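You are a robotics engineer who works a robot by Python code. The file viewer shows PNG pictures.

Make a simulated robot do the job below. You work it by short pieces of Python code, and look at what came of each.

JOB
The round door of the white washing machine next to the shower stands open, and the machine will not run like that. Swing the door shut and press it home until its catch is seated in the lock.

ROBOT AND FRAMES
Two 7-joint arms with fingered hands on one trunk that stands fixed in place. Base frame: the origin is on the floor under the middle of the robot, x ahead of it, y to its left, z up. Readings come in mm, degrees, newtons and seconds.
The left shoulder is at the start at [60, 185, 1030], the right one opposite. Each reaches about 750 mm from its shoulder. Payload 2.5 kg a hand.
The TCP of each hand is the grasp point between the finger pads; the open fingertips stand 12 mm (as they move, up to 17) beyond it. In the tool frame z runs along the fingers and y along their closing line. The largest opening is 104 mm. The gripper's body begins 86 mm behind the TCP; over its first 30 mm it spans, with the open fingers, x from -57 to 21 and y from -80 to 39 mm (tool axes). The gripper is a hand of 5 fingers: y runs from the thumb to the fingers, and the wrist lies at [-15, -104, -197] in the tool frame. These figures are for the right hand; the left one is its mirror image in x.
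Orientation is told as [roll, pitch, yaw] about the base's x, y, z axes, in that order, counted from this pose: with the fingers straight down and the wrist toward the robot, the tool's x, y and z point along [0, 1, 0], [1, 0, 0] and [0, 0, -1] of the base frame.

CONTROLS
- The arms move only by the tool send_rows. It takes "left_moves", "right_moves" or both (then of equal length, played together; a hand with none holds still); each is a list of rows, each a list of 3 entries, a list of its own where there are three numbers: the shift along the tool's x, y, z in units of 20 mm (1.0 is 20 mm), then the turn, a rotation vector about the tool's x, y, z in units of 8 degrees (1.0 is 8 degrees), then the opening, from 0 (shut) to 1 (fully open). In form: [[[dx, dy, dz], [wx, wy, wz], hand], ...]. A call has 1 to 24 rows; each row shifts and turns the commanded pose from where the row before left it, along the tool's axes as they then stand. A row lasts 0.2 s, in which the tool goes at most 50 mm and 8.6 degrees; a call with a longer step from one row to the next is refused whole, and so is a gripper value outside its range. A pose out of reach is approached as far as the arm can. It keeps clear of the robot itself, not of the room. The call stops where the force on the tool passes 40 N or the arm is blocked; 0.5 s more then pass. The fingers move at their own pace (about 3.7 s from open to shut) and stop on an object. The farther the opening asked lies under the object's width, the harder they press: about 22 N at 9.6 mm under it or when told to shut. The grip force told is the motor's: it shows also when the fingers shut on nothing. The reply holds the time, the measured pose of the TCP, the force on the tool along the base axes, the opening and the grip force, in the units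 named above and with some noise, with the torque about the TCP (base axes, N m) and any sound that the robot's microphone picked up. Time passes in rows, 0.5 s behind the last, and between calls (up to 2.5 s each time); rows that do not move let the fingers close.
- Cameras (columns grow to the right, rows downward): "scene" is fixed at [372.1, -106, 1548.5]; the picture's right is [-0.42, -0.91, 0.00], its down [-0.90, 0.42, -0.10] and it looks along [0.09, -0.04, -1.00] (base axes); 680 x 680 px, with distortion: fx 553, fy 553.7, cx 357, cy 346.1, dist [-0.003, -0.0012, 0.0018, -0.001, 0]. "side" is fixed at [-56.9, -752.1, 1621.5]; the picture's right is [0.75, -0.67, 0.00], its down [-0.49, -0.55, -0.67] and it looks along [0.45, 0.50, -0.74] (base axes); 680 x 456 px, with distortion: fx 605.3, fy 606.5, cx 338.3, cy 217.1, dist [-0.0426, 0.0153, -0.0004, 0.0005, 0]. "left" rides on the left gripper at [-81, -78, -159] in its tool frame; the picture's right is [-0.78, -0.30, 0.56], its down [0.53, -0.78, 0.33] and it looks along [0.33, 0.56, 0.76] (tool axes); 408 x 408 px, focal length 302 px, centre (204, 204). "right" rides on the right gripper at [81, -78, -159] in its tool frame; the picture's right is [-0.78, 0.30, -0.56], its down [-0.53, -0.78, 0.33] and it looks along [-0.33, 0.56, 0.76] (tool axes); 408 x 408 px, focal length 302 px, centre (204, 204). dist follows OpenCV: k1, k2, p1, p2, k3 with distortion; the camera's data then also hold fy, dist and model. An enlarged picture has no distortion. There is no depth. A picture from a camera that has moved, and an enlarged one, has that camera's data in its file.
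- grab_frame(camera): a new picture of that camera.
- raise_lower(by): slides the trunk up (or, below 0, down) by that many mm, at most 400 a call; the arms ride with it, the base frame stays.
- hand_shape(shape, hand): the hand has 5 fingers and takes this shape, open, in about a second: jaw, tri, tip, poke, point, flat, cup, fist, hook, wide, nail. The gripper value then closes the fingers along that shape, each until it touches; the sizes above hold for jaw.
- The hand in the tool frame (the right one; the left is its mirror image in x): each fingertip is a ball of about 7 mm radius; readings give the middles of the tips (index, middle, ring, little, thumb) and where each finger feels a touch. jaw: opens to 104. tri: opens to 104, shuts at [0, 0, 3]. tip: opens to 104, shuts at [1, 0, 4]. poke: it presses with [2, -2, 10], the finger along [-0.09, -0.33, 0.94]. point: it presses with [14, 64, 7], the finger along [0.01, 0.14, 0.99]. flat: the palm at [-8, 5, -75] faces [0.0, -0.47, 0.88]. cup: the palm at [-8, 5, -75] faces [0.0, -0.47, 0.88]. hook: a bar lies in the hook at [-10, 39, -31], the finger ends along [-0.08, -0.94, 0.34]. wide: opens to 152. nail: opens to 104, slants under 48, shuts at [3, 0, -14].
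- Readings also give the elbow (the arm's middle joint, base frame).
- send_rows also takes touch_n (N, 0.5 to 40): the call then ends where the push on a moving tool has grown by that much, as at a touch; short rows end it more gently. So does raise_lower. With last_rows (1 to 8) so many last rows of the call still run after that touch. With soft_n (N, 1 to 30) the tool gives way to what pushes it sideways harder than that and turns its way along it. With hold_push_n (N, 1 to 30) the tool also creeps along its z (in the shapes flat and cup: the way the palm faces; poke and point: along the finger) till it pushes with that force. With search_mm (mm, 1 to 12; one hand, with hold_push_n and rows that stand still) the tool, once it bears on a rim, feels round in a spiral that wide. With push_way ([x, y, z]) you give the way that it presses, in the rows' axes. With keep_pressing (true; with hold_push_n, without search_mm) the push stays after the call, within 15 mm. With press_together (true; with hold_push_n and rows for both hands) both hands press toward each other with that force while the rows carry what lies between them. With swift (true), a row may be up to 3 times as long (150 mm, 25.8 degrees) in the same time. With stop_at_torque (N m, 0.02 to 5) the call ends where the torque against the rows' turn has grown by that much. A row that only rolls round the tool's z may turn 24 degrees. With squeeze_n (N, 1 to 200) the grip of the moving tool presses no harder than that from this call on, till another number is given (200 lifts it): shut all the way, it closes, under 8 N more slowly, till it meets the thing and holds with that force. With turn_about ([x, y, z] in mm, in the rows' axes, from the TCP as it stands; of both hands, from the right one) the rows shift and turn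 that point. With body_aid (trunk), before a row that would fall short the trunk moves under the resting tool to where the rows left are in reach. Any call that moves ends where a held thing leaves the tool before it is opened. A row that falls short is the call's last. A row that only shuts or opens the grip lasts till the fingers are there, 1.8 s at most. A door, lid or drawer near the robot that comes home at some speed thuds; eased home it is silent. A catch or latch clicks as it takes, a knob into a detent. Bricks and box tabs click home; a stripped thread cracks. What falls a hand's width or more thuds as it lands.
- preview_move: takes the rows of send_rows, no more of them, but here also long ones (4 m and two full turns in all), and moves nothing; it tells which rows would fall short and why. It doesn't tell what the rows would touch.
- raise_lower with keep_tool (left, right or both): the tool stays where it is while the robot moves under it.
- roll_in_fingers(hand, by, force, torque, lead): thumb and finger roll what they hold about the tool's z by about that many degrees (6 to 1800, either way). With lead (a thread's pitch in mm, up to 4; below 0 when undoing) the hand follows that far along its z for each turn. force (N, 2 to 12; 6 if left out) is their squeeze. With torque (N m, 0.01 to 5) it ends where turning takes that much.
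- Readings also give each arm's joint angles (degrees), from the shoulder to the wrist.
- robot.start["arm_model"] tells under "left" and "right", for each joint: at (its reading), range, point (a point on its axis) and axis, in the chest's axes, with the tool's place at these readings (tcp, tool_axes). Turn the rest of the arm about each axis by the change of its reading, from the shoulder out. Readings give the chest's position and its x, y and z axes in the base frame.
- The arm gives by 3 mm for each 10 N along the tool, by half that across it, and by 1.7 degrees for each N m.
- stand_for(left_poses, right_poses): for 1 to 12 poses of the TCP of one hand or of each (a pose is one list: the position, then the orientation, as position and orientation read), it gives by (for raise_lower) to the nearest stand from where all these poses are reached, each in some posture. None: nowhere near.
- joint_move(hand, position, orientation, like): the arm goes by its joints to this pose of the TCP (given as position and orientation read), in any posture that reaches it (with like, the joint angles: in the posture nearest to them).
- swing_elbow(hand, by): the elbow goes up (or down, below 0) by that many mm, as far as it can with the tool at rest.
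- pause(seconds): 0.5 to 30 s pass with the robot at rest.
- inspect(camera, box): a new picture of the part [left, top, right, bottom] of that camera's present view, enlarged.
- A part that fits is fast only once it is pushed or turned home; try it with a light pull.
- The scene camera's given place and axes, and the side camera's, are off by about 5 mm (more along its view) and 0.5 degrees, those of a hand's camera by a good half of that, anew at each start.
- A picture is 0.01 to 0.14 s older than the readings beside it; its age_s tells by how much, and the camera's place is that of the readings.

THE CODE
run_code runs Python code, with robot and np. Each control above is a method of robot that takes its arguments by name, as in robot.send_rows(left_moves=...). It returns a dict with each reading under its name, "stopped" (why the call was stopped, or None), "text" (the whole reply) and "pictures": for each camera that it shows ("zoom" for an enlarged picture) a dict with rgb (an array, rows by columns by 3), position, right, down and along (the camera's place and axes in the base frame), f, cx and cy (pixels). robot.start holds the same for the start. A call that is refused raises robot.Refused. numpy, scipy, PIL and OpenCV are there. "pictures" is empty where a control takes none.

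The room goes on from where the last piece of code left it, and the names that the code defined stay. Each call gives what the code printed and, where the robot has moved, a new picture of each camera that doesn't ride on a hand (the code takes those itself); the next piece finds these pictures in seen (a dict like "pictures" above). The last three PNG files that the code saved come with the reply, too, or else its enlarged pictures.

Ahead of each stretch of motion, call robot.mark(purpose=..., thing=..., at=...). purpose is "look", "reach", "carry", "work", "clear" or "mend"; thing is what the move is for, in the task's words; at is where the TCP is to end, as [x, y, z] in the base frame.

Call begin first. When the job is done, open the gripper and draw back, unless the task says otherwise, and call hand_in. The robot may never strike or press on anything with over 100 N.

Request:
begin()

```text
The code runs in /workdir/runs/start0.
clock: 0.0
left_position: [371.9, 297.1, 779.4]
left_orientation: [0.0, 0.2, 0.0]
left_contact_force: [0.1, -0.4, -0.1]
left_wrist_torque: [0.0, 0.0, 0.0]
left_gripper_width: 103.6
left_grasp_force: 0.0
left_shape: jaw
left_fingertips: [[-5.9, 57.8, 2.9], [11.1, 59.6, 4.0], [27.5, 60.3, 0.5], [43.0, 57.5, -18.9], [-0.1, -58.7, 1.4]]
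left_joint angles: [-8.4, 50.0, 17.1, 132.8, 46.5, -85.6, 22.5]
left_elbow: [54.5, 393.4, 861.4]
right_position: [272.0, -335.5, 788.7]
right_orientation: [0.0, 0.1, 0.1]
right_contact_force: [0.9, 0.5, -0.1]
right_wrist_torque: [0.0, 0.01, -0.03]
right_gripper_width: 103.4
right_grasp_force: 0.1
right_shape: jaw
right_fingertips: [[5.9, 58.3, 2.5], [-10.7, 58.8, 4.6], [-28.1, 58.9, 0.1], [-43.7, 56.9, -19.0], [-0.3, -58.6, 2.1]]
right_joint angles: [-49.4, 43.4, 56.6, 143.8, 62.8, -74.5, 11.7]
right_elbow: [-72.7, -380.7, 902.1]
trunk travel left (down, up): [-585.0, 265.0]
chest position: [0.3, -0.4, 1031.6]
chest axes: [[1.0, 0.0, -0.0012], [0.0, 1.0, 0.0001], [0.0012, -0.0001, 1.0]]
at 0 s; pictures: scene, side
```

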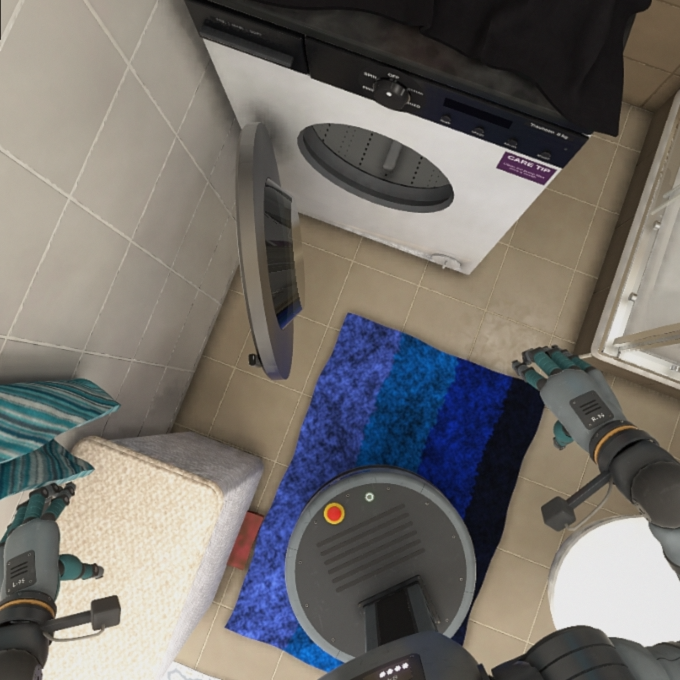

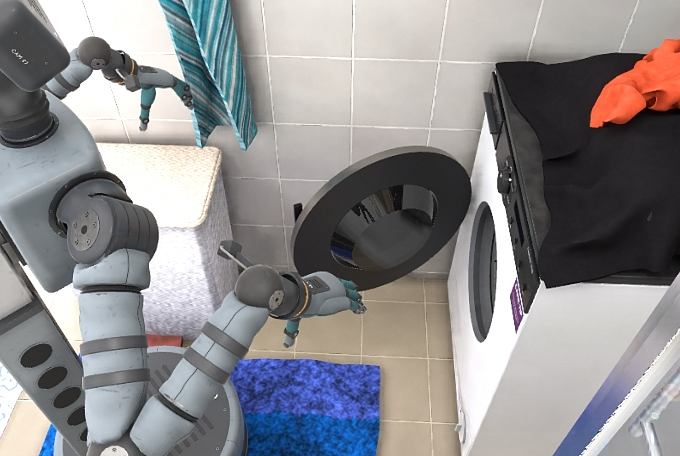

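```python
from PIL import Image
import json
print(robot.start.keys())
for k,v in robot.start['pictures'].items():
    print(k,{a:b for a,b in v.items() if a!='rgb'})
print(json.dumps(robot.start['arm_model'],default=str)[:3000])
z1=robot.inspect(camera='scene',box=[190,90,490,390])
z2=robot.inspect(camera='side',box=[270,110,550,390])
for n,z in (('z1',z1),('z2',z2)):
    p=z['pictures']['zoom']; print({a:b for a,b in p.items() if a!='rgb'},p['rgb'].shape)
```

```text
dict_keys(['stopped', 'text', 'clock', 'left_position', 'left_orientation', 'left_contact_force', 'left_wrist_torque', 'left_gripper_width', 'left_grasp_force', 'left_shape', 'left_fingertips', 'left_joint angles', 'left_elbow', 'right_position', 'right_orientation', 'right_contact_force', 'right_wrist_torque', 'right_gripper_width', 'right_grasp_force', 'right_shape', 'right_fingertips', 'right_joint angles', 'right_elbow', 'trunk travel left (down, up)', 'chest position', 'chest axes', 'pictures', 'arm_model'])
scene {'position': array([ 372.1, -106. , 1548.5]), 'right': array([-0.4225, -0.9063,  0.    ]), 'down': array([-0.9021,  0.4206, -0.0964]), 'along': array([ 0.0873, -0.0407, -0.9953]), 'f': 553.0, 'cx': 357.0, 'cy': 346.1, 'fy': 553.7, 'dist': array([-0.003 , -0.0012,  0.0018, -0.001 ,  0.    ]), 'model': 'radial', 'age_s': 0.115}
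right {'position': array([ 193.4, -254.4,  946.5]), 'right': array([ 0.2974, -0.7759,  0.5564]), 'down': array([-0.7768, -0.5354, -0.3315]), 'along': array([ 0.555 , -0.3336, -0.7619]), 'f': 301.7, 'cx': 204.0, 'cy': 204.0, 'age_s': 0.111}
left {'position': array([291. , 214.1, 940.8]), 'right': array([-0.2952, -0.7771, -0.5558]), 'down': array([-0.778 ,  0.5332, -0.3323]), 'along': array([ 0.5546,  0.3344, -0.762 ]), 'f': 301.7, 'cx': 204.0, 'cy': 204.0, 'age_s': 0.124}
side {'position': array([ -56.9, -752.1, 1621.5]), 'right': array([ 0.7453, -0.6667,  0.    ]), 'down': array([-0.4939, -0.5521, -0.6718]), 'along': array([ 0.4479,  0.5007, -0.7408]), 'f': 605.3, 'cx': 338.3, 'cy': 217.1, 'fy': 606.5, 'dist': array([-0.0426,  0.0153, -0.0004,  0.0005,  0.    ]), 'model': 'radial', 'age_s': 0.112}
{"left": {"at": [-8.37, 49.99, 17.08, 132.77, 46.51, -85.59, 22.5], "range": [[-66.0, 170.0], [-23.0, 147.0], [-147.0, 147.0], [2.0, 144.0], [-164.0, 164.0], [-115.0, 115.0], [-172.0, 172.0]], "point": [[58.7, 124.9, 0.0], [58.7, 185.1, 0.0], [51.2, 247.1, -51.5], [53.2, 395.6, -170.1], [128.9, 378.3, -137.9], [264.4, 312.2, -52.3], [297.5, 312.2, -96.1]], "axis": [[0.0, -1.0, 0.0001], [0.9895, 0.0, -0.1443], [0.0928, -0.7659, 0.6362], [0.1849, -0.6146, -0.7668], [-0.7812, 0.3815, -0.4942], [-0.3053, -0.9239, -0.2306], [-0.603, 0.0001, 0.7977]], "slides": [false, false, false, false, false, false, false], "tcp": [369.1, 297.1, -249.3], "tool_axes": [[0.0, 1.0, -0.0002], [1.0, 0.0, 0.0015], [0.0015, -0.0002, -1.0]]}, "right": {"at": [-49.44, 43.37, 56.59, 143.84, 62.8, -74.53, 11.66], "range": [[-66.0, 170.0], [-23.0, 147.0], [-147.0, 147.0], [2.0, 144.0], [-164.0, 164.0], [-115.0, 115.0], [-172.0, 172.0]], "point": [[58.7, -124.7, 0.0], [58.7, -184.9, 0.0], [14.0, -240.5, -38.3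], [-74.4, -382.5, -128.6], [6.5, -384.3, -105.9], [164.9, -350.3, -44.2], [198.1, -350.2, -88.1]], "axis": [[0.0, -1.0, 0.0001], [-0.6511, 0.0001, 0.759], [-0.5517, -0.6867, -0.4733], [-0.2565, -0.4003, 0.8798], [0.9137, 0.1964, 0.3558], [0.1631, -0.9791, 0.1217], [0.6024, 0.0011, -0.7982]], "slides": [false, false, false, false, false, false, false], "tcp": [269.5, -335.1, -241.4], "tool_axes": [[-0.0018, 1.0, 0.0001], [1.0, 0.0018, 0.0008], [0.0008, 0.0001, -1.0]]}}
{'position': array([ 372.1, -106. , 1548.5]), 'right': array([-0.4225, -0.9063,  0.    ]), 'down': array([-0.9021,  0.4206, -0.0964]), 'along': array([ 0.0873, -0.0407, -0.9953]), 'f': 1250.5, 'cx': 378.0, 'cy': 580.8, 'age_s': 0.115} (680, 680, 3)
{'position': array([ -56.9, -752.1, 1621.5]), 'right': array([ 0.7453, -0.6667,  0.    ]), 'down': array([-0.4939, -0.5521, -0.6718]), 'along': array([ 0.4479,  0.5007, -0.7408]), 'f': 979.4, 'cx': 222.8, 'cy': 173.8, 'age_s': 0.112} (455, 680, 3)
at 0 s; pictures: 002_zoom.png, 003_zoom.png
```

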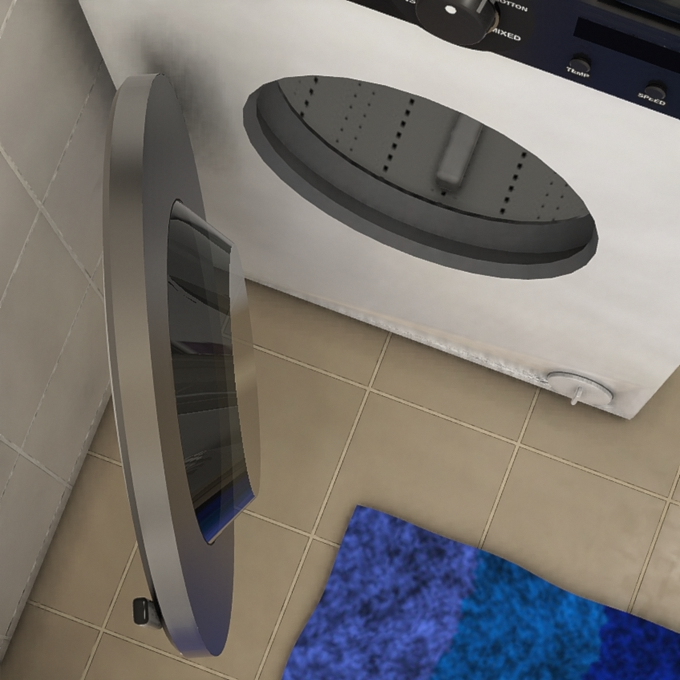

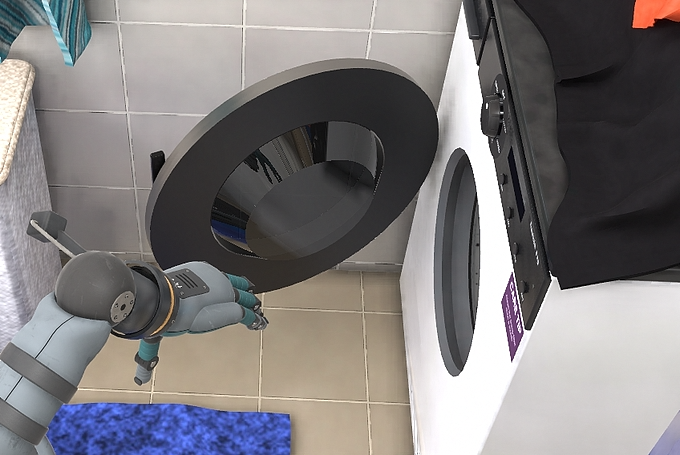

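```python
import cv2
from scipy.optimize import least_squares
S=robot.start['pictures']
def ray(c,u,v):
    fy=c.get('fy',c['f'])
    if 'dist' in c and c['dist'] is not None:
        K=np.array([[c['f'],0,c['cx']],[0,fy,c['cy']],[0,0,1.]])
        x,y=cv2.undistortPoints(np.array([[[u,v]]],float),K,np.array(c['dist'],float))[0,0]
    else: x,y=(u-c['cx'])/c['f'],(v-c['cy'])/fy
    d=np.array(c['along'])+x*np.array(c['right'])+y*np.array(c['down'])
    return np.array(c['position'],float),d/np.linalg.norm(d)
def proj(c,P):
    P=np.atleast_2d(P)-np.array(c['position'])
    X=np.stack([P@np.array(c['right']),P@np.array(c['down']),P@np.array(c['along'])],1)
    fy=c.get('fy',c['f'])
    K=np.array([[c['f'],0,c['cx']],[0,fy,c['cy']],[0,0,1.]])
    d=np.array(c['dist'],float) if 'dist' in c else np.zeros(5)
    return cv2.projectPoints(X,np.zeros(3),np.zeros(3),K,d)[0][:,0]
def tri(*obs):
    A=np.zeros((3,3));b=np.zeros(3);R=[]
    for c,u,v in obs:
        o,d=ray(c,u,v);M=np.eye(3)-np.outer(d,d);A+=M;b+=M@o;R.append((o,M))
    P=np.linalg.solve(A,b)
    return P.round(1),[round(float(np.linalg.norm(M@(P-o))),1) for o,M in R]
def onz(c,u,v,z):
    o,d=ray(c,u,v);return (o+d*(z-o[2])/d[2]).round(1)
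Z1=z1['pictures']['zoom'];Z2=z2['pictures']['zoom']
Image.fromarray(Z1['rgb']).resize((1360,1360),Image.LANCZOS).save('a.png')
Image.fromarray(Z2['rgb']).resize((1360,910),Image.LANCZOS).save('b.png')
Image.fromarray(np.hstack([S['left']['rgb'],S['right']['rgb']])).resize((1632,816),Image.LANCZOS).save('c.png')
print('floor corner',onz(S['scene'],470,275,0),onz(S['scene'],300,213,0))
print('handle',tri((Z1,141,603),(Z2,157,154)))
```

```text
floor corner [ 556.3 -547.5    0. ] [ 926.5 -183.3   -0. ]
handle (array([514.4,  25.8, 604.5]), [1.2, 1.2])
at 0 s; pictures: a.png, b.png, c.png
```

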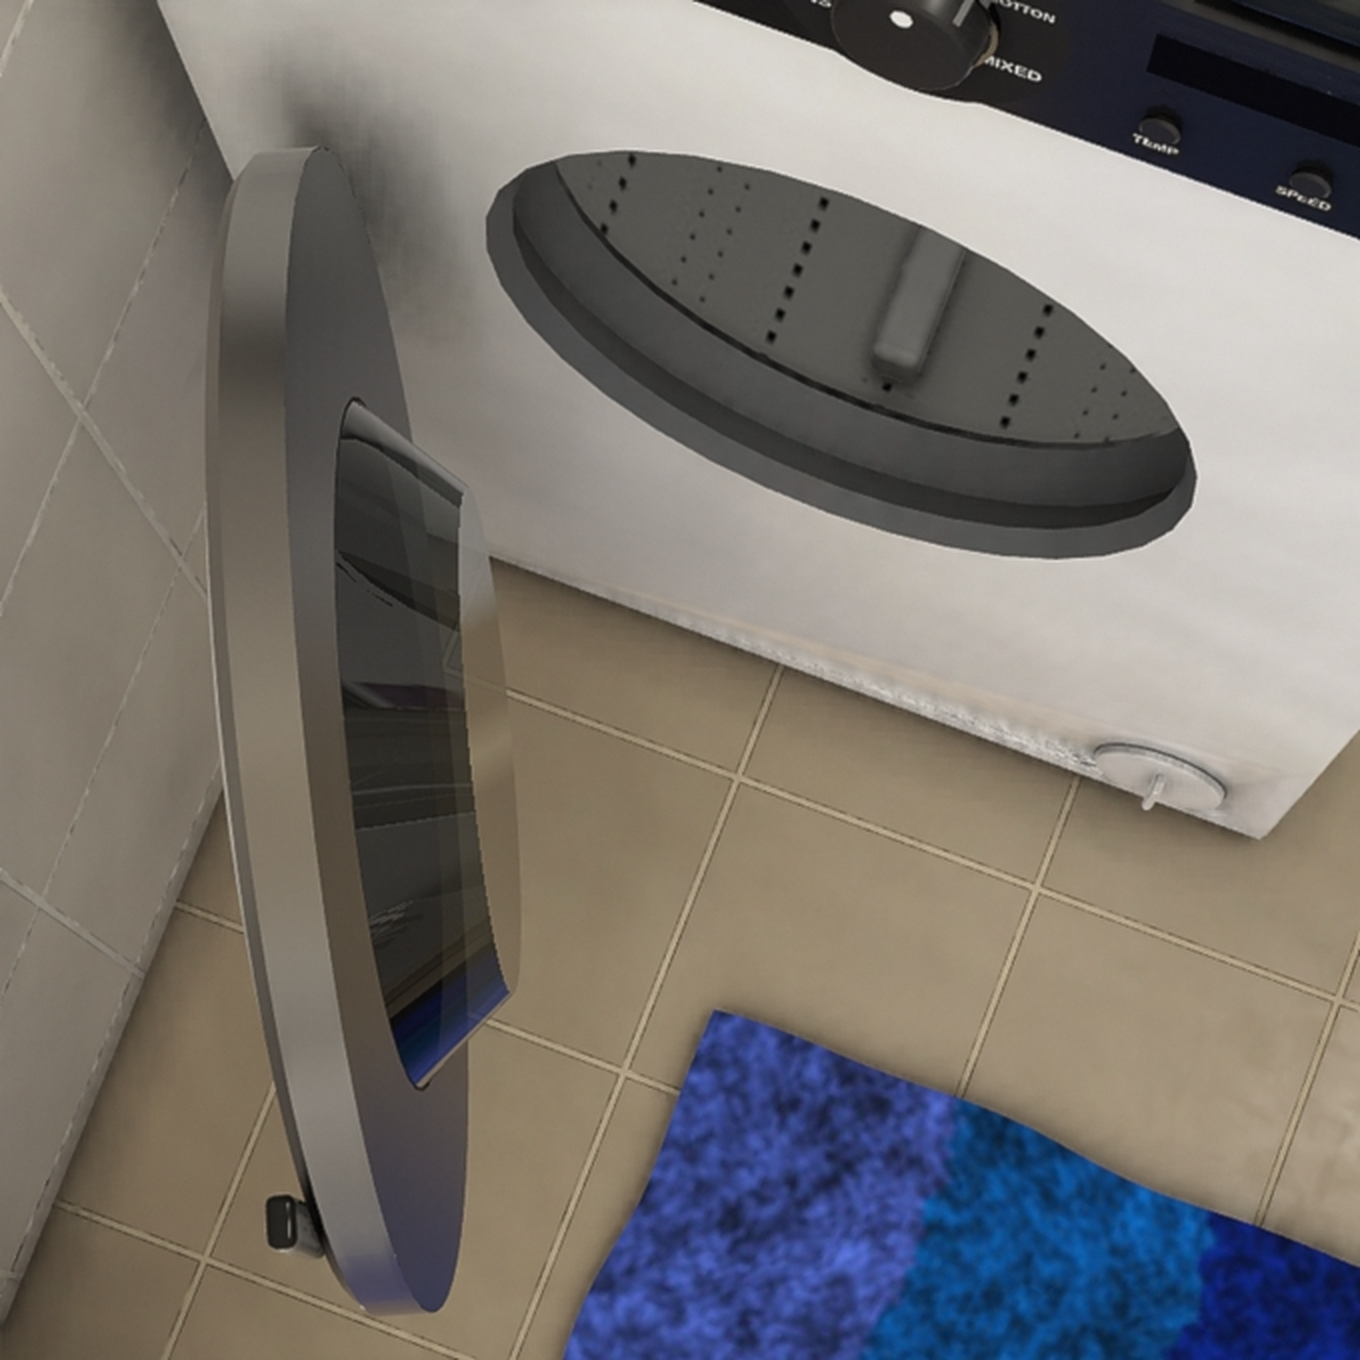

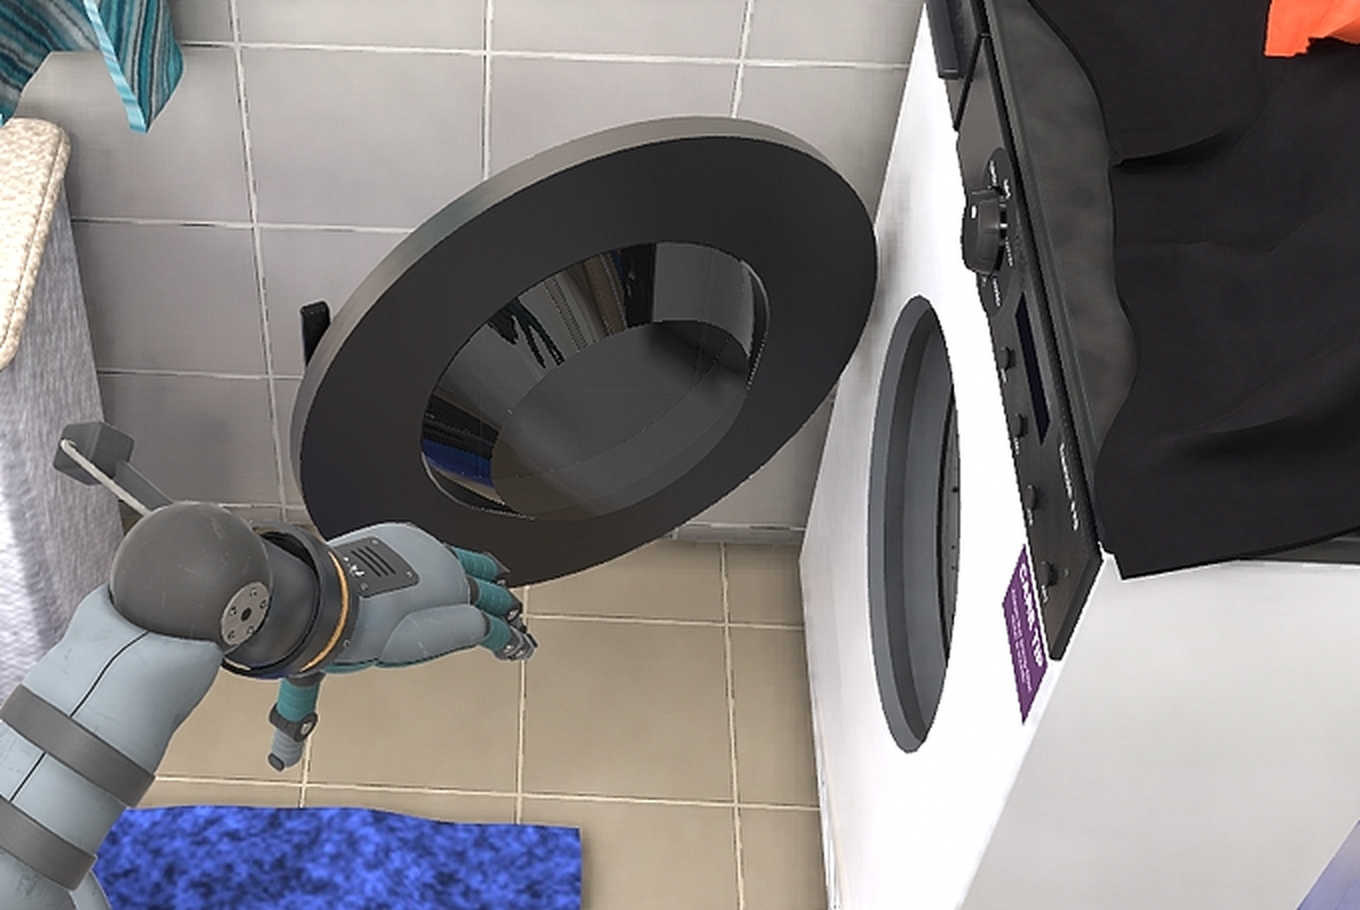

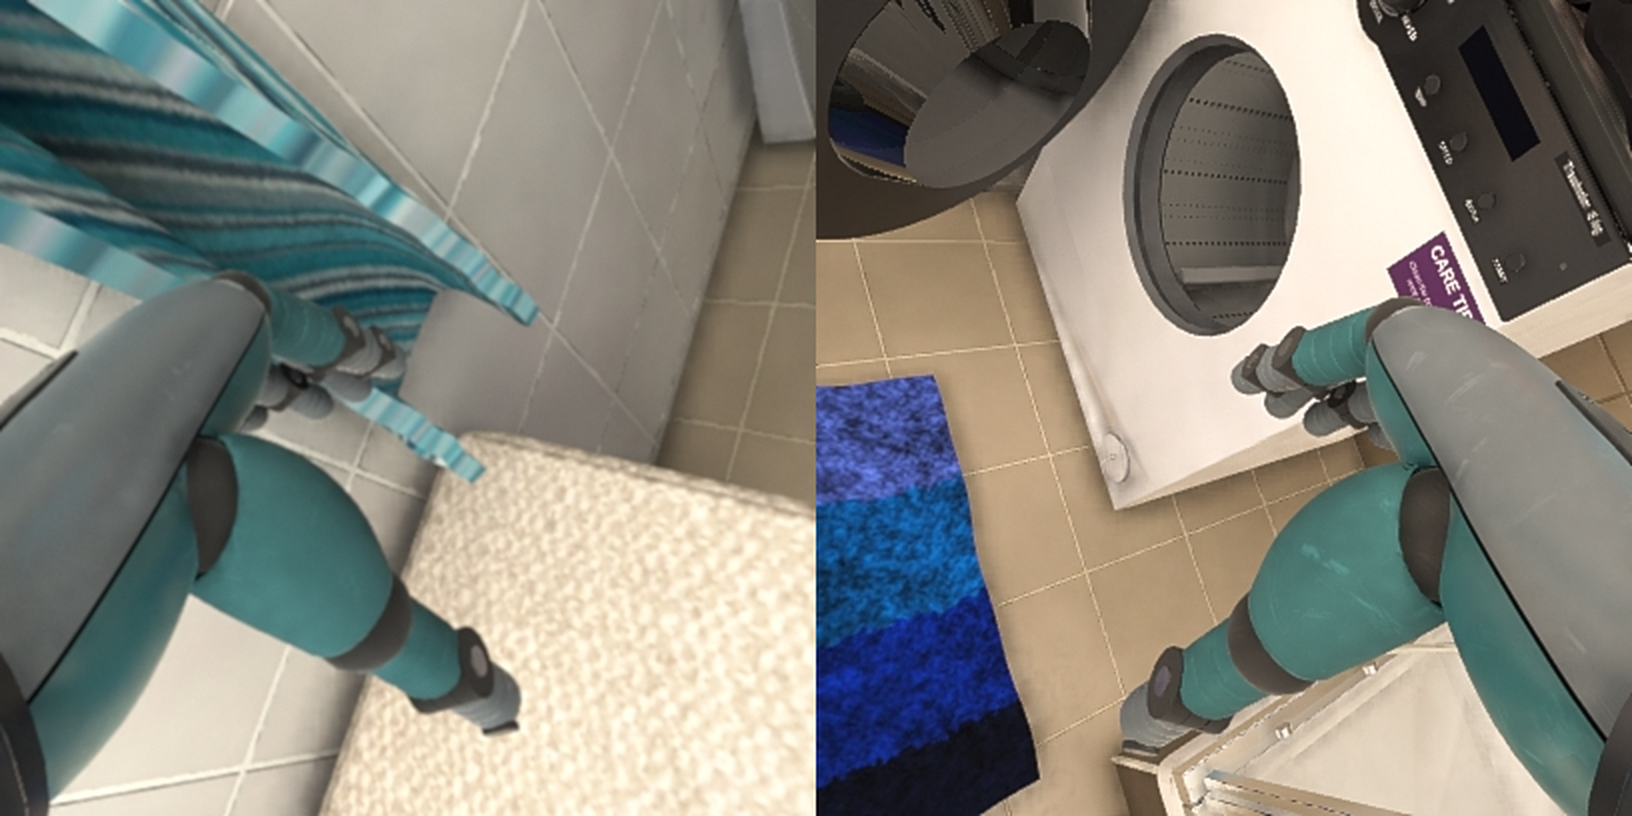

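```python
def circ(p,n=720):
    x,y,z,a,r=p;t=np.linspace(0,2*np.pi,n)
    e=np.array([np.cos(a),np.sin(a),0])
    return np.array([x,y,z])+r*(np.outer(np.cos(t),e)+np.outer(np.sin(t),[0,0,1]))
def fit(p0,obs):
    def f(p):
        C=circ(p,4000);r=[]
        for c,pts in obs:
            q=proj(c,C)
            for u in pts: r.append(np.min(np.linalg.norm(q-u,axis=1)))
        return np.array(r)
    s=least_squares(f,p0,x_scale=[10,10,10,.03,10],diff_step=1e-3)
    return s.x,np.sqrt(np.mean(s.fun**2))
h=lambda L:np.array(L,float)/2-0.25
door_in=[(Z1,h([(315,149),(297,180),(286,280),(287,450),(297,680),(318,900),(355,1130),(395,1260),(430,1311),(455,1270),(467,1150),(468,1060),(408,420),(385,290),(352,180)])),
 (Z2,h([(700,137),(600,157),(500,203),(400,288),(330,372),(302,450),(315,520),(560,579),(660,540),(760,468),(840,370),(877,270),(860,200),(800,150)]))]
pd,e=fit([680,-60,520,np.radians(-15),230],door_in);print('door inner face',pd[:3],np.degrees(pd[3]),pd[4],e)
hole=[(Z1,h([(487,232),(500,190),(560,158),(640,151),(760,168),(900,215),(1050,303),(1150,390),(1196,475),(1170,530),(1060,558),(900,534),(750,478),(600,385),(520,305)])),
 (Z2,h([(918,296),(893,330),(875,420),(868,540),(874,660),(893,735),(912,752),(935,725),(952,640),(959,520),(955,400),(940,320)])),
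 (S['right'],h([(1220-816,33),(1170-816,60),(1135-816,125),(1123-816,200),(1140-816,285),(1200-816,335),(1260-816,310),(1295-816,230),(1301-816,160),(1280-816,75)]))]
ph,e=fit([770,-340,520,np.radians(45),160],hole);print('hole',ph[:3],np.degrees(ph[3]),ph[4],e)
print('sticker', tri((S['scene'],496,168),(Z2,1003/2,595/2),(S['right'],(1388-816)/2,268/2)))
print('sticker2', tri((S['scene'],544,185),(Z2,1025/2,722/2)))
print('panel corner', tri((S['scene'],563,167),(Z2,1055/2,659/2),(S['right'],(1505-816)/2,320/2)))
print('bottom corner', tri((Z1,1261/2,839/2),(S['right'],(1115-816)/2,510/2)))
print('knob', tri((Z1,901/2,18/2),(Z2,974/2,212/2)))
for u,v in [(222,303),(172,430),(200,360)]: print('wall',onz(S['scene'],u,v,0))
for u,v in [(670,541),(800,545)]: print('wall',onz(Z2,u/2,v/2,0))
print('towel tip',tri((S['scene'],119,405),(S['side'],245,150),(S['left'],530/2,324/2)))
print('towel tip2',tri((S['scene'],94,469),(S['side'],200,148),(S['left'],475/2,481/2)))
print('hamper corner',tri((S['scene'],88,438),(S['side'],219,149),(S['left'],470/2,435/2)))
print('hamper corner2',tri((S['scene'],219,490),(S['side'],200,222)))
z3=robot.inspect(camera='scene',box=[470,120,590,240])
z4=robot.inspect(camera='scene',box=[210,300,330,420])
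z5=robot.inspect(camera='side',box=[60,0,340,260])
```

```text
door inner face [700.81192791 -82.49560228 468.75086171] -20.78263649211942 245.7029434896229 1.9296347674570178
hole [ 771.32065523 -331.84464555  470.95759138] 44.214590673289806 166.60619018073155 1.4725996824586356
sticker (array([ 623.8, -475.2,  669.4]), [3.7, 6.8, 3.7])
sticker2 (array([ 563.5, -534.6,  674.6]), [4.6, 4.6])
panel corner (array([ 562.5, -538.2,  740.5]), [4.0, 4.6, 2.5])
bottom corner (array([ 551.6, -528.5,   57.1]), [0.8, 0.8])
knob (array([ 744.6, -329.8,  805.4]), [1.2, 1.2])
wall [780.8 125.5   0. ]
wall [513.3 393.4   0. ]
wall [658.7 246.2   0. ]
wall [916.5  -9.2   0. ]
wall [1012.  -101.4    0. ]
towel tip (array([532.5, 257.9, 610.2]), [3.3, 1.2, 2.6])
towel tip2 (array([451.8, 335. , 614.3]), [2.8, 2.6, 2.8])
hamper corner (array([507.3, 341.6, 573.7]), [5.0, 3.0, 4.7])
hamper corner2 (array([333.3, 180.3, 551.1]), [2.1, 2.1])
at 0 s; pictures: 004_zoom.png, 005_zoom.png, 006_zoom.png
```

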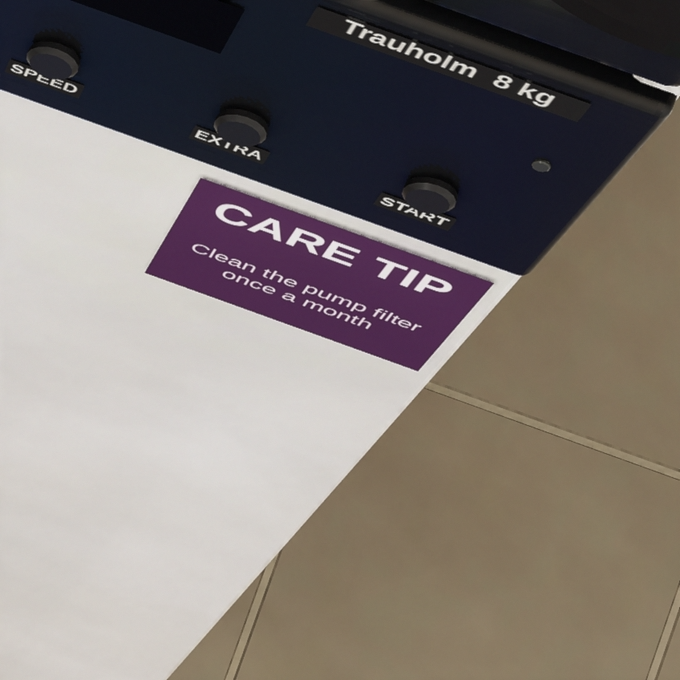

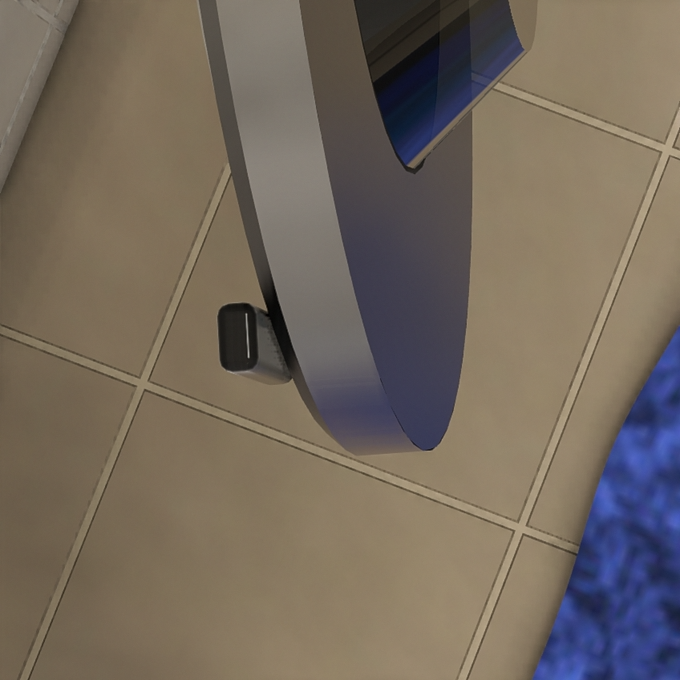

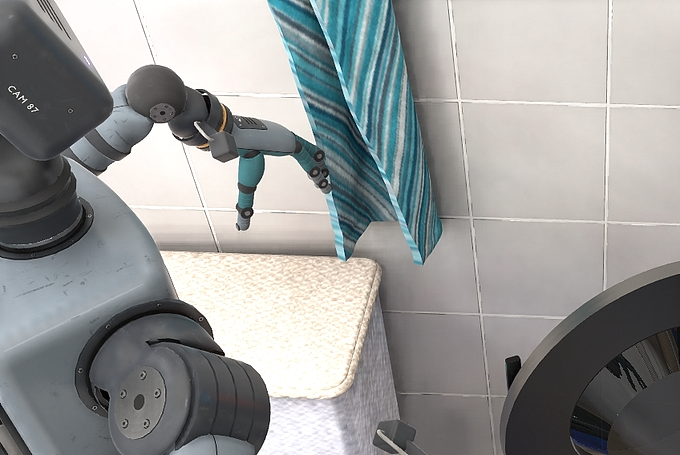

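```python
from scipy.spatial.transform import Rotation as Rot, Slerp
AM=robot.start['arm_model']
def fk(hand,q,chest):
    m=AM[hand];R=np.eye(3);t=np.zeros(3);pts=[]
    for i in range(7):
        p=np.array(m['point'][i]);a=np.array(m['axis'][i]);a=a/np.linalg.norm(a)
        pts.append(R@p+t)
        Ri=Rot.from_rotvec(a*np.radians(q[i]-m['at'][i])).as_matrix()
        t=t+R@(p-Ri@p);R=R@Ri
    return R@np.array(m['tcp'])+t+chest,R@np.array(m['tool_axes']).T,np.array(pts)+chest
R0=np.array([[0,1,0],[1,0,0],[0,0,-1.]]).T
def o2R(o): return Rot.from_euler('xyz',o,degrees=True).as_matrix()@R0
def R2o(R): return Rot.from_matrix(R@R0.T).as_euler('xyz',degrees=True)
def ik(hand,P,R,q0,chest,w=0.02):
    lo,hi=np.array(AM[hand]['range']).T
    q0=np.clip(q0,lo+.01,hi-.01)
    def f(q):
        p,r,_=fk(hand,q,chest)
        return np.r_[p-P,200*Rot.from_matrix(r@R.T).as_rotvec(),w*(q-q0)]
    s=least_squares(f,q0,bounds=(lo,hi))
    return s.x,np.linalg.norm(s.fun[:6])
ch0=np.array([0.3,-0.4,1031.6])
q=np.array(robot.start['left_joint angles']);Pl,Rl,_=fk('left',q,ch0)
for dz in range(0,-301,-50):
    q,e=ik('left',Pl,Rl,q,ch0+[0,0,dz]);print(dz,q.round(),round(e,1),fk('left',q,ch0+[0,0,dz])[2][3].round())
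# outer edge of the rim: offset from the inner face
nd=np.array([-np.sin(pd[3]),np.cos(pd[3]),0])
outer=[(Z1,h([(250,155),(232,200),(220,300),(220,500),(232,720),(258,940),(303,1160),(345,1275)])),(Z2,h([(700,116),(600,133),(500,175),(400,250),(330,330),(292,420)]))]
for off in range(18,36,2):
    C=circ(pd,4000)+off*nd
    print(off,[np.mean([np.min(np.linalg.norm(proj(c,C)-u,axis=1)) for u in pts]).round(1) for c,pts in outer])
Z4=z4['pictures']['zoom'];Z5=z5['pictures']['zoom']
for a,b in [((238,338),(512,359)),((257,371),(506,362)),((252,305),(521,358))]:
    P,e=tri((Z4,*a),(Z5,*b));print(P,e,'along',-(P-pd[:3])@[np.cos(pd[3]),np.sin(pd[3]),0],'out',(P-pd[:3])@nd)
# towel edge: plane from side view, cut by scene rays
def edge(c1,a,b,c2,pts):
    o,d1=ray(c1,*a);_,d2=ray(c1,*b);n=np.cross(d1,d2)
    for u in pts:
        o2,d=ray(c2,*u);print('  ',(o2+d*((o-o2)@n)/(d@n)).round())
print('towel edge');edge(Z5,(420,264),(312,0),S['left'],[(265,160),(150,75),(40,5)])
print('towel edge2');edge(Z5,(343,260),(272,0),S['left'],[(238,236),(180,200),(5,112)])
for z in (0,300,450): print('white round',z,onz(S['scene'],625,590,z),onz(S['scene'],551,590,z))
print('shower corner',onz(S['scene'],578,352,0),onz(S['scene'],600,355,150))
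print(robot.preview_move(right_moves=[[[5,5,0],[0,0,0],1]]))
```

```text
0 [ -8.  50.  17. 133.  46. -86.  22.] 0.0 [ 53. 395. 862.]
-50 [  0.  56.  19. 134.  55. -93.  27.] 0.0 [ 78. 411. 835.]
-100 [ 12.  62.  17. 133.  64. -99.  31.] 0.0 [102. 427. 818.]
-150 [  29.   68.    9.  129.   73. -104.   34.] 0.0 [125. 435. 804.]
-200 [  52.   65.   -3.  124.   76. -114.   35.] 0.0 [161. 429. 777.]
-250 [  77.   68.  -22.  116.   83. -115.   36.] 0.0 [169. 432. 775.]
-300 [ 104.   67.  -45.  107.   88. -115.   35.] 0.0 [169. 429. 773.]
18 [np.float64(7.4), np.float64(1.5)]
20 [np.float64(4.8), np.float64(1.4)]
22 [np.float64(2.2), np.float64(1.5)]
24 [np.float64(0.7), np.float64(2.0)]
26 [np.float64(2.9), np.float64(2.6)]
28 [np.float64(5.4), np.float64(3.4)]
30 [np.float64(7.7), np.float64(4.3)]
32 [np.float64(10.0), np.float64(5.2)]
34 [np.float64(12.5), np.float64(6.1)]
[510.9  26.9 605.9] [1.7, 1.7] along 216.37112229306734 out 34.89234300564252
[499.1  25.  609.9] [1.9, 1.9] along 226.7291696995583 out 28.92905080041856
[518.4  18.1 609.3] [2.5, 2.5] along 206.23667483522468 out 29.32610776768979
towel edge
   [526. 253. 622.]
   [491. 266. 830.]
   [481. 277. 904.]
towel edge2
   [442. 318. 646.]
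   [432. 307. 770.]
   [428. 309. 900.]
white round 0 [-396.2 -547.1    0. ] [-311.3 -365.5    0. ]
white round 300 [-247.3 -461.6  300. ] [-178.9 -315.3  300. ]
white round 450 [-172.9 -418.9  450. ] [-112.7 -290.1  450. ]
shower corner [ 230.4 -726.4    0. ] [ 213.7 -713.6  150. ]
{'stopped': None, 'text': 'right hand would fall short: row 1 (row 1: joint 4 at its end (1 is at the shoulder); short by 130.0 mm and 0.0 degrees; another posture of the arm reaches the last pose; with body_aid the robot looks for a place from which the rows are in reach)\nright fingertips at the last pose, as now bent (base frame): [[428.0, -229.0, 785.0], [429.0, -246.0, 784.0], [429.0, -263.0, 788.0], [428.0, -278.0, 807.0], [311.0, -235.0, 786.0]]', 'right hand would fall short': 'row 1 (row 1: joint 4 at its end (1 is at the shoulder); short by 130.0 mm and 0.0 degrees; another posture of the arm reaches the last pose; with body_aid the robot looks for a place from which the rows are in reach)', 'right fingertips at the last pose, as now bent (base frame)': [[428.0, -229.0, 785.0], [429.0, -246.0, 784.0], [429.0, -263.0, 788.0], [428.0, -278.0, 807.0], [311.0, -235.0, 786.0]], 'pictures': {}}
at 0 s; pictures: scene, side
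```

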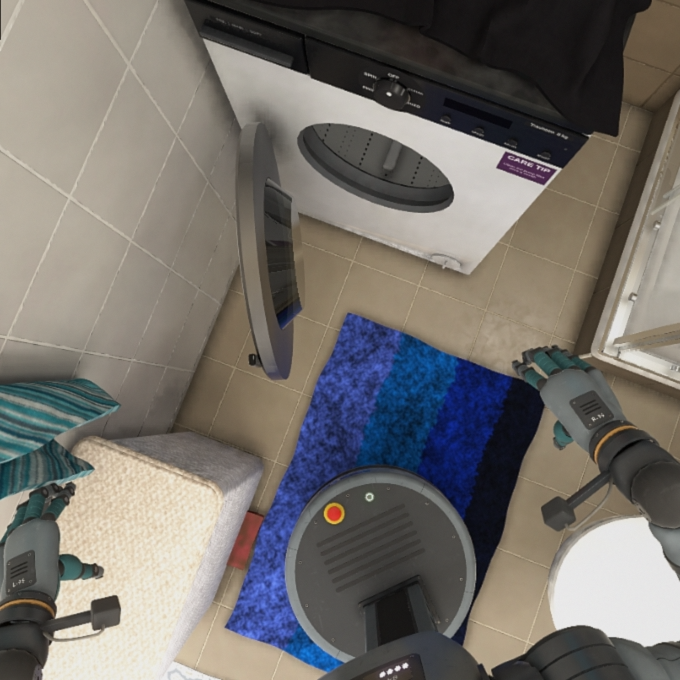

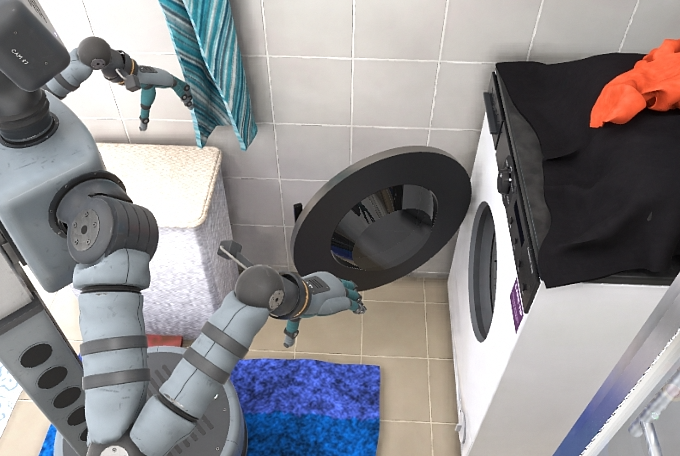

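```python
a0=pd[3]+np.pi; a1=ph[3]+np.pi   # azimuth hinge->free edge, open and shut
def sw(a): return np.array([np.cos(a),np.sin(a),0]),np.array([np.sin(a),-np.cos(a),0])
s1,n1=sw(a1);s0,n0=sw(a0)
C0=pd[:3].copy();C1=ph[:3]+3*n1
Rz=Rot.from_euler('z',a1-a0).as_matrix()[:2,:2]
H=np.r_[np.linalg.solve(np.eye(2)-Rz,C1[:2]-Rz@C0[:2]),0]
SC=(C0-H)@s0;WI=(C0-H)@n0
print('hinge',H.round(1),'centre s',SC,'inner w',WI,'swing',np.degrees(a1-a0),n0,n1)
def handR(psi,phi): return o2R([0,-(58-phi),psi])
FC=np.array([-17,0,-55.])  # middle of the fist in the tool frame
def pose(a,s,w,z,psi,phi):
    sv,nv=sw(a);R=handR(psi,phi)
    return H+s*sv+(WI+w)*nv+[0,0,z]-R@FC,R
for dz in (-150,-180,-210,-240):
  for z in (540,580):
    q=np.array(robot.start['right_joint angles']);print(dz,z)
    for t in (0,.5,1):
        P,R=pose(a0+t*(a1-a0),440,75,z,-18-24*t,45-17*t)
        q,e=ik('right',P,R,q,ch0+[0,0,dz]);pts=fk('right',q,ch0+[0,0,dz])[2]
        print('   ',P.round(),q.round(),round(e,1),'elbow',pts[3].round(),'wrist',pts[5].round())
ps=[]
for t in np.linspace(0,1,6):
    P,R=pose(a0+t*(a1-a0),440,75,560,-18-24*t,45-17*t);ps.append([*P,*R2o(R)])
print(robot.stand_for(right_poses=np.round(ps,1).tolist())['text'])
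```

```text
hinge [ 929.  -152.4    0. ] centre s 238.18293590190967 inner w -15.629698299395825 swing 64.99722716540923 [0.35482365 0.93493325 0.        ] [-0.69734765  0.71673305  0.        ]
-150 540
    [556.  72. 486.] [ 40. -23. -41.  39. -37. -64.  76.] 0.1 elbow [228. -68. 706.] wrist [412. 102. 655.]
    [ 512. -179.  489.] [ 13.  12. -31.  91. -36. -69.  68.] 0.0 elbow [ 135. -232.  626.] wrist [ 358. -107.  634.]
    [ 604. -422.  492.] [ 33.  25. -22.  49. -36. -40.  82.] 0.0 elbow [ 208. -293.  683.] wrist [ 454. -307.  611.]
-150 580
    [556.  72. 526.] [ 38. -23. -37.  50. -38. -70.  67.] 0.1 elbow [222. -69. 700.] wrist [412. 102. 695.]
    [ 512. -179.  529.] [ 12.   9. -25.  99. -35. -72.  58.] 0.0 elbow [ 133. -217.  623.] wrist [ 358. -107.  674.]
    [ 604. -422.  532.] [ 30.  25. -13.  61. -31. -45.  68.] 0.0 elbow [ 199. -293.  677.] wrist [ 454. -307.  651.]
-180 540
    [556.  72. 486.] [ 38. -23. -37.  48. -38. -69.  69.] 0.1 elbow [222. -69. 670.] wrist [412. 102. 655.]
    [ 512. -179.  489.] [ 12.   9. -26.  97. -36. -71.  60.] 0.0 elbow [ 132. -219.  593.] wrist [ 358. -107.  634.]
    [ 604. -422.  492.] [ 30.  24. -15.  58. -32. -44.  71.] 0.0 elbow [ 201. -293.  647.] wrist [ 454. -307.  611.]
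-180 580
    [556.  72. 526.] [ 39. -23. -36.  56. -37. -75.  63.] 0.1 elbow [224. -69. 671.] wrist [412. 102. 695.]
    [ 512. -179.  529.] [ 13.   8. -24. 104. -34. -77.  53.] 0.0 elbow [ 139. -213.  595.] wrist [ 358. -107.  674.]
    [ 604. -422.  532.] [ 30.  25. -10.  67. -27. -49.  61.] 0.0 elbow [ 198. -296.  647.] wrist [ 454. -307.  651.]
-210 540
    [556.  72. 486.] [ 38. -23. -36.  55. -37. -73.  64.] 0.1 elbow [223. -69. 640.] wrist [412. 102. 655.]
    [ 512. -179.  489.] [ 13.   8. -24. 102. -34. -75.  54.] 0.0 elbow [ 136. -214.  564.] wrist [ 358. -107.  634.]
    [ 604. -422.  492.] [ 30.  25. -11.  65. -28. -48.  63.] 0.0 elbow [ 198. -295.  617.] wrist [ 454. -307.  611.]
-210 580
    [556.  72. 526.] [ 40. -23. -36.  61. -35. -80.  60.] 0.1 elbow [229. -69. 646.] wrist [412. 102. 695.]
    [ 512. -179.  529.] [ 16.   7. -23. 108. -32. -82.  49.] 0.0 elbow [ 150. -212.  568.] wrist [ 358. -107.  674.]
    [ 604. -422.  532.] [ 30.  25.  -9.  73. -23. -53.  55.] 0.0 elbow [ 200. -298.  620.] wrist [ 454. -307.  651.]
-240 540
    [556.  72. 486.] [ 39. -23. -36.  60. -35. -78.  61.] 0.1 elbow [227. -69. 614.] wrist [412. 102. 655.]
    [ 512. -179.  489.] [ 15.   7. -23. 106. -33. -80.  50.] 0.0 elbow [ 146. -212.  537.] wrist [ 358. -107.  634.]
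    [ 604. -422.  492.] [ 30.  25.  -9.  71. -25. -52.  57.] 0.0 elbow [ 199. -297.  589.] wrist [ 454. -307.  611.]
-240 580
    [556.  72. 526.] [ 43. -23. -36.  64. -33. -84.  57.] 0.0 elbow [236. -69. 623.] wrist [412. 102. 695.]
    [ 512. -179.  529.] [ 19.   7. -23. 111. -31. -87.  45.] 0.0 elbow [ 164. -212.  544.] wrist [ 358. -107.  674.]
    [ 604. -422.  532.] [ 32.  26.  -7.  77. -21. -58.  50.] 0.0 elbow [ 204. -301.  595.] wrist [ 454. -307.  651.]
by: -300.0
at 0 s; pictures: scene, side
```

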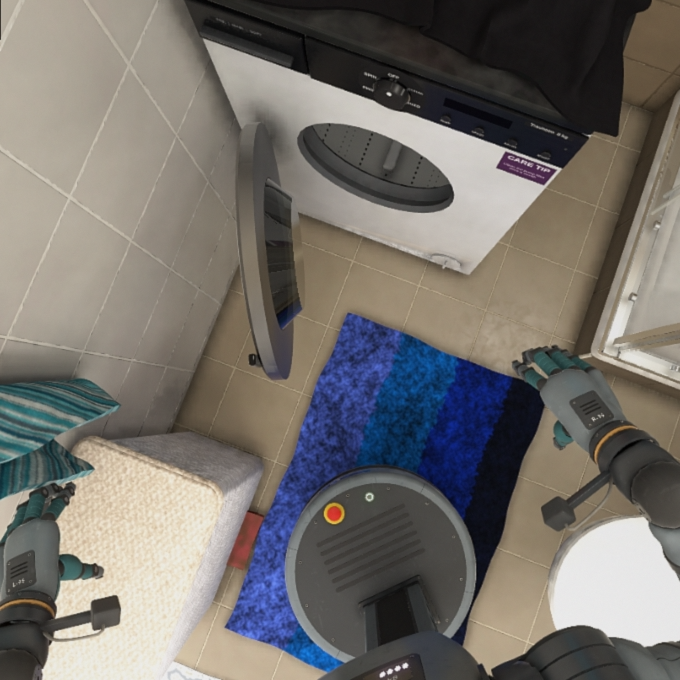

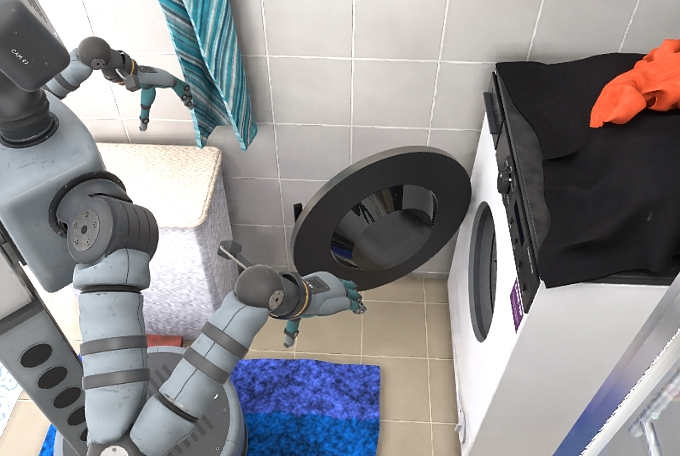

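```python
from scipy.interpolate import CubicSpline, PchipInterpolator
def rows_from(P,R,poses,g=1.0):
    rows=[]
    for p,r in poses:
        rows.append([(R.T@(p-P)/20).tolist(),(np.degrees(Rot.from_matrix(R.T@r).as_rotvec())/8).tolist(),g]);P,R=p,r
    return rows
def ease(n):
    t=np.arange(1,n+1)/n;return 0.5-0.5*np.cos(np.pi*t)
def path(wps,n,prof=None):
    Ps=np.array([w[0] for w in wps]);d=np.r_[0,np.cumsum(np.linalg.norm(np.diff(Ps,axis=0),axis=1))];d/=d[-1]
    cs=CubicSpline(d,Ps,bc_type='natural');E=PchipInterpolator(d,np.array([R2o(w[1]) for w in wps]))
    return [(cs(t),o2R(E(t))) for t in (ease(n) if prof is None else prof)]
Pr=np.array(robot.start['right_position']);Rr=o2R(robot.start['right_orientation'])
for t in (0,.5,1):
    P,R=pose(a0+t*(a1-a0),440,75,560,-18-24*t,45-17*t);print(t,robot.stand_for(right_poses=[np.round([*P,*R2o(R)],1).tolist()])['text'])
for dz in (-170,-200,-230,-260):
    up=np.array([0,0,-dz])
    wps=[(Pr-up,Rr),(np.array([410,-190,620.]),handR(0,52)),(np.array([480,20,630.]),handR(-5,48)),pose(a0,435,105,575,-12,45)]
    ap=path(wps,14)
    swp=[pose(a0+t*(a1-a0),435,75-25*t,575-15*t,-12-30*t,45-17*t) for t in np.linspace(0,1,10)]
    r=robot.preview_move(right_moves=rows_from(Pr,Rr,[(p+up,R) for p,R in ap+swp]))
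    print(dz,r['text'])
```

```text
0 by: -300.0
0.5 by: -100.0
1 by: -300.0
-170 every row is in reach
right fingertips at the last pose, as now bent (base frame): [[666.0, -467.0, 709.0], [656.0, -480.0, 709.0], [643.0, -492.0, 712.0], [624.0, -495.0, 727.0], [587.0, -403.0, 651.0]]
-200 right hand would fall short: row 3 (row 3: joint 4 at its end (1 is at the shoulder); short by 35.0 mm and 1.0 degrees; another posture of the arm reaches the last pose; with body_aid the robot looks for a place from which the rows are in reach)
right fingertips at the last pose, as now bent (base frame): [[666.0, -467.0, 739.0], [655.0, -480.0, 739.0], [643.0, -492.0, 742.0], [624.0, -495.0, 757.0], [586.0, -403.0, 681.0]]
-230 right hand would fall short: row 2, 3 (row 2: joint 4 at its end (1 is at the shoulder); short by 12.0 mm and 1.0 degrees; another posture of the arm reaches the last pose; with body_aid the robot looks for a place from which the rows are in reach)
right fingertips at the last pose, as now bent (base frame): [[666.0, -467.0, 769.0], [655.0, -480.0, 769.0], [643.0, -491.0, 772.0], [624.0, -495.0, 787.0], [586.0, -403.0, 711.0]]
-260 right hand would fall short: row 2, 3, 4 (row 2: joint 4 at its end (1 is at the shoulder); short by 12.0 mm and 1.0 degrees; another posture of the arm reaches the last pose; with body_aid the robot looks for a place from which the rows are in reach)
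right fingertips at the last pose, as now bent (base frame): [[666.0, -467.0, 799.0], [656.0, -480.0, 798.0], [643.0, -491.0, 802.0], [624.0, -495.0, 817.0], [586.0, -403.0, 741.0]]
at 0 s; pictures: scene, side
```

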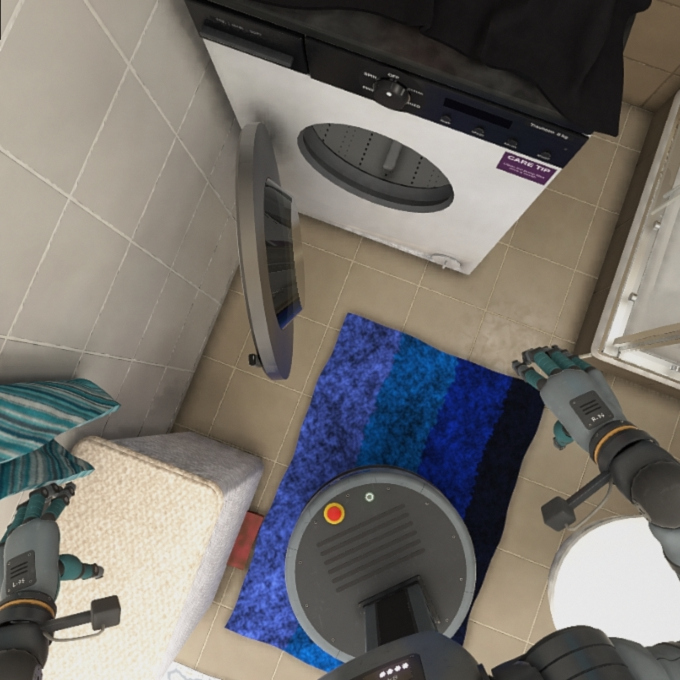

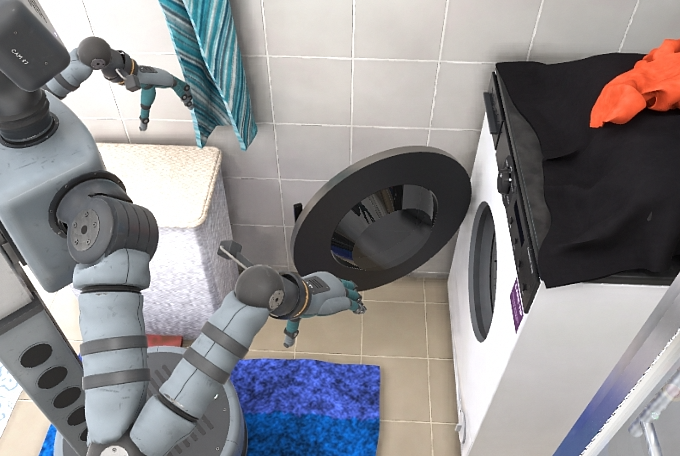

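```python
robot.mark(purpose='reach',thing='round door of the washing machine',at=[272,-335,609])
r=robot.hand_shape(shape='fist',hand='right');print(r['stopped'],r['right_fingertips'])
r=robot.raise_lower(by=-180,keep_tool='left');print(r['text'])
for cam in ('scene','side'):
    u,v=proj(S[cam],np.array(r['right_position'])+[-20,0,80])[0]
    robot.inspect(camera=cam,box=[int(u-70),int(v-70),int(u+70),int(v+70)])
```

```text
None [[5.9, -5.8, -53.9], [-8.4, -8.4, -52.6], [-24.7, -9.8, -59.3], [-38.1, -10.5, -62.1], [21.1, 22.0, -19.8]]
clock: 5.0
left_position: [370.6, 297.3, 780.9]
left_orientation: [0.0, 0.2, 0.0]
left_contact_force: [0.3, -1.0, 0.9]
left_wrist_torque: [-0.01, 0.0, 0.0]
left_gripper_width: 103.6
left_grasp_force: 0.1
left_shape: jaw
left_fingertips: [[-5.9, 57.8, 2.9], [11.1, 59.6, 4.0], [27.5, 60.3, 0.5], [43.0, 57.5, -18.9], [-0.1, -58.7, 1.4]]
left_joint angles: [42.5, 69.9, 0.3, 126.3, 77.1, -106.5, 35.3]
left_elbow: [139.4, 438.5, 796.3]
right_position: [271.9, -334.9, 608.4]
right_orientation: [0.0, 0.2, 0.1]
right_contact_force: [0.2, 0.1, 0.3]
right_wrist_torque: [-0.02, 0.01, 0.0]
right_gripper_width: 0.0
right_grasp_force: 0.1
right_shape: fist
right_fingertips: [[5.4, -5.6, -57.6], [-9.6, -6.8, -57.2], [-25.3, -9.1, -63.2], [-37.2, -9.5, -66.7], [20.2, 18.0, -19.7]]
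right_joint angles: [-49.3, 43.3, 56.4, 143.8, 62.7, -74.6, 11.6]
right_elbow: [-70.3, -382.5, 721.6]
trunk travel left (down, up): [-405.0, 445.0]
chest position: [2.2, -0.6, 852.1]
chest axes: [[1.0, 0.0, -0.0015], [0.0, 1.0, -0.0001], [0.0015, 0.0001, 1.0]]
at 5 s; pictures: scene, side, 021_zoom.png, 022_zoom.png
```

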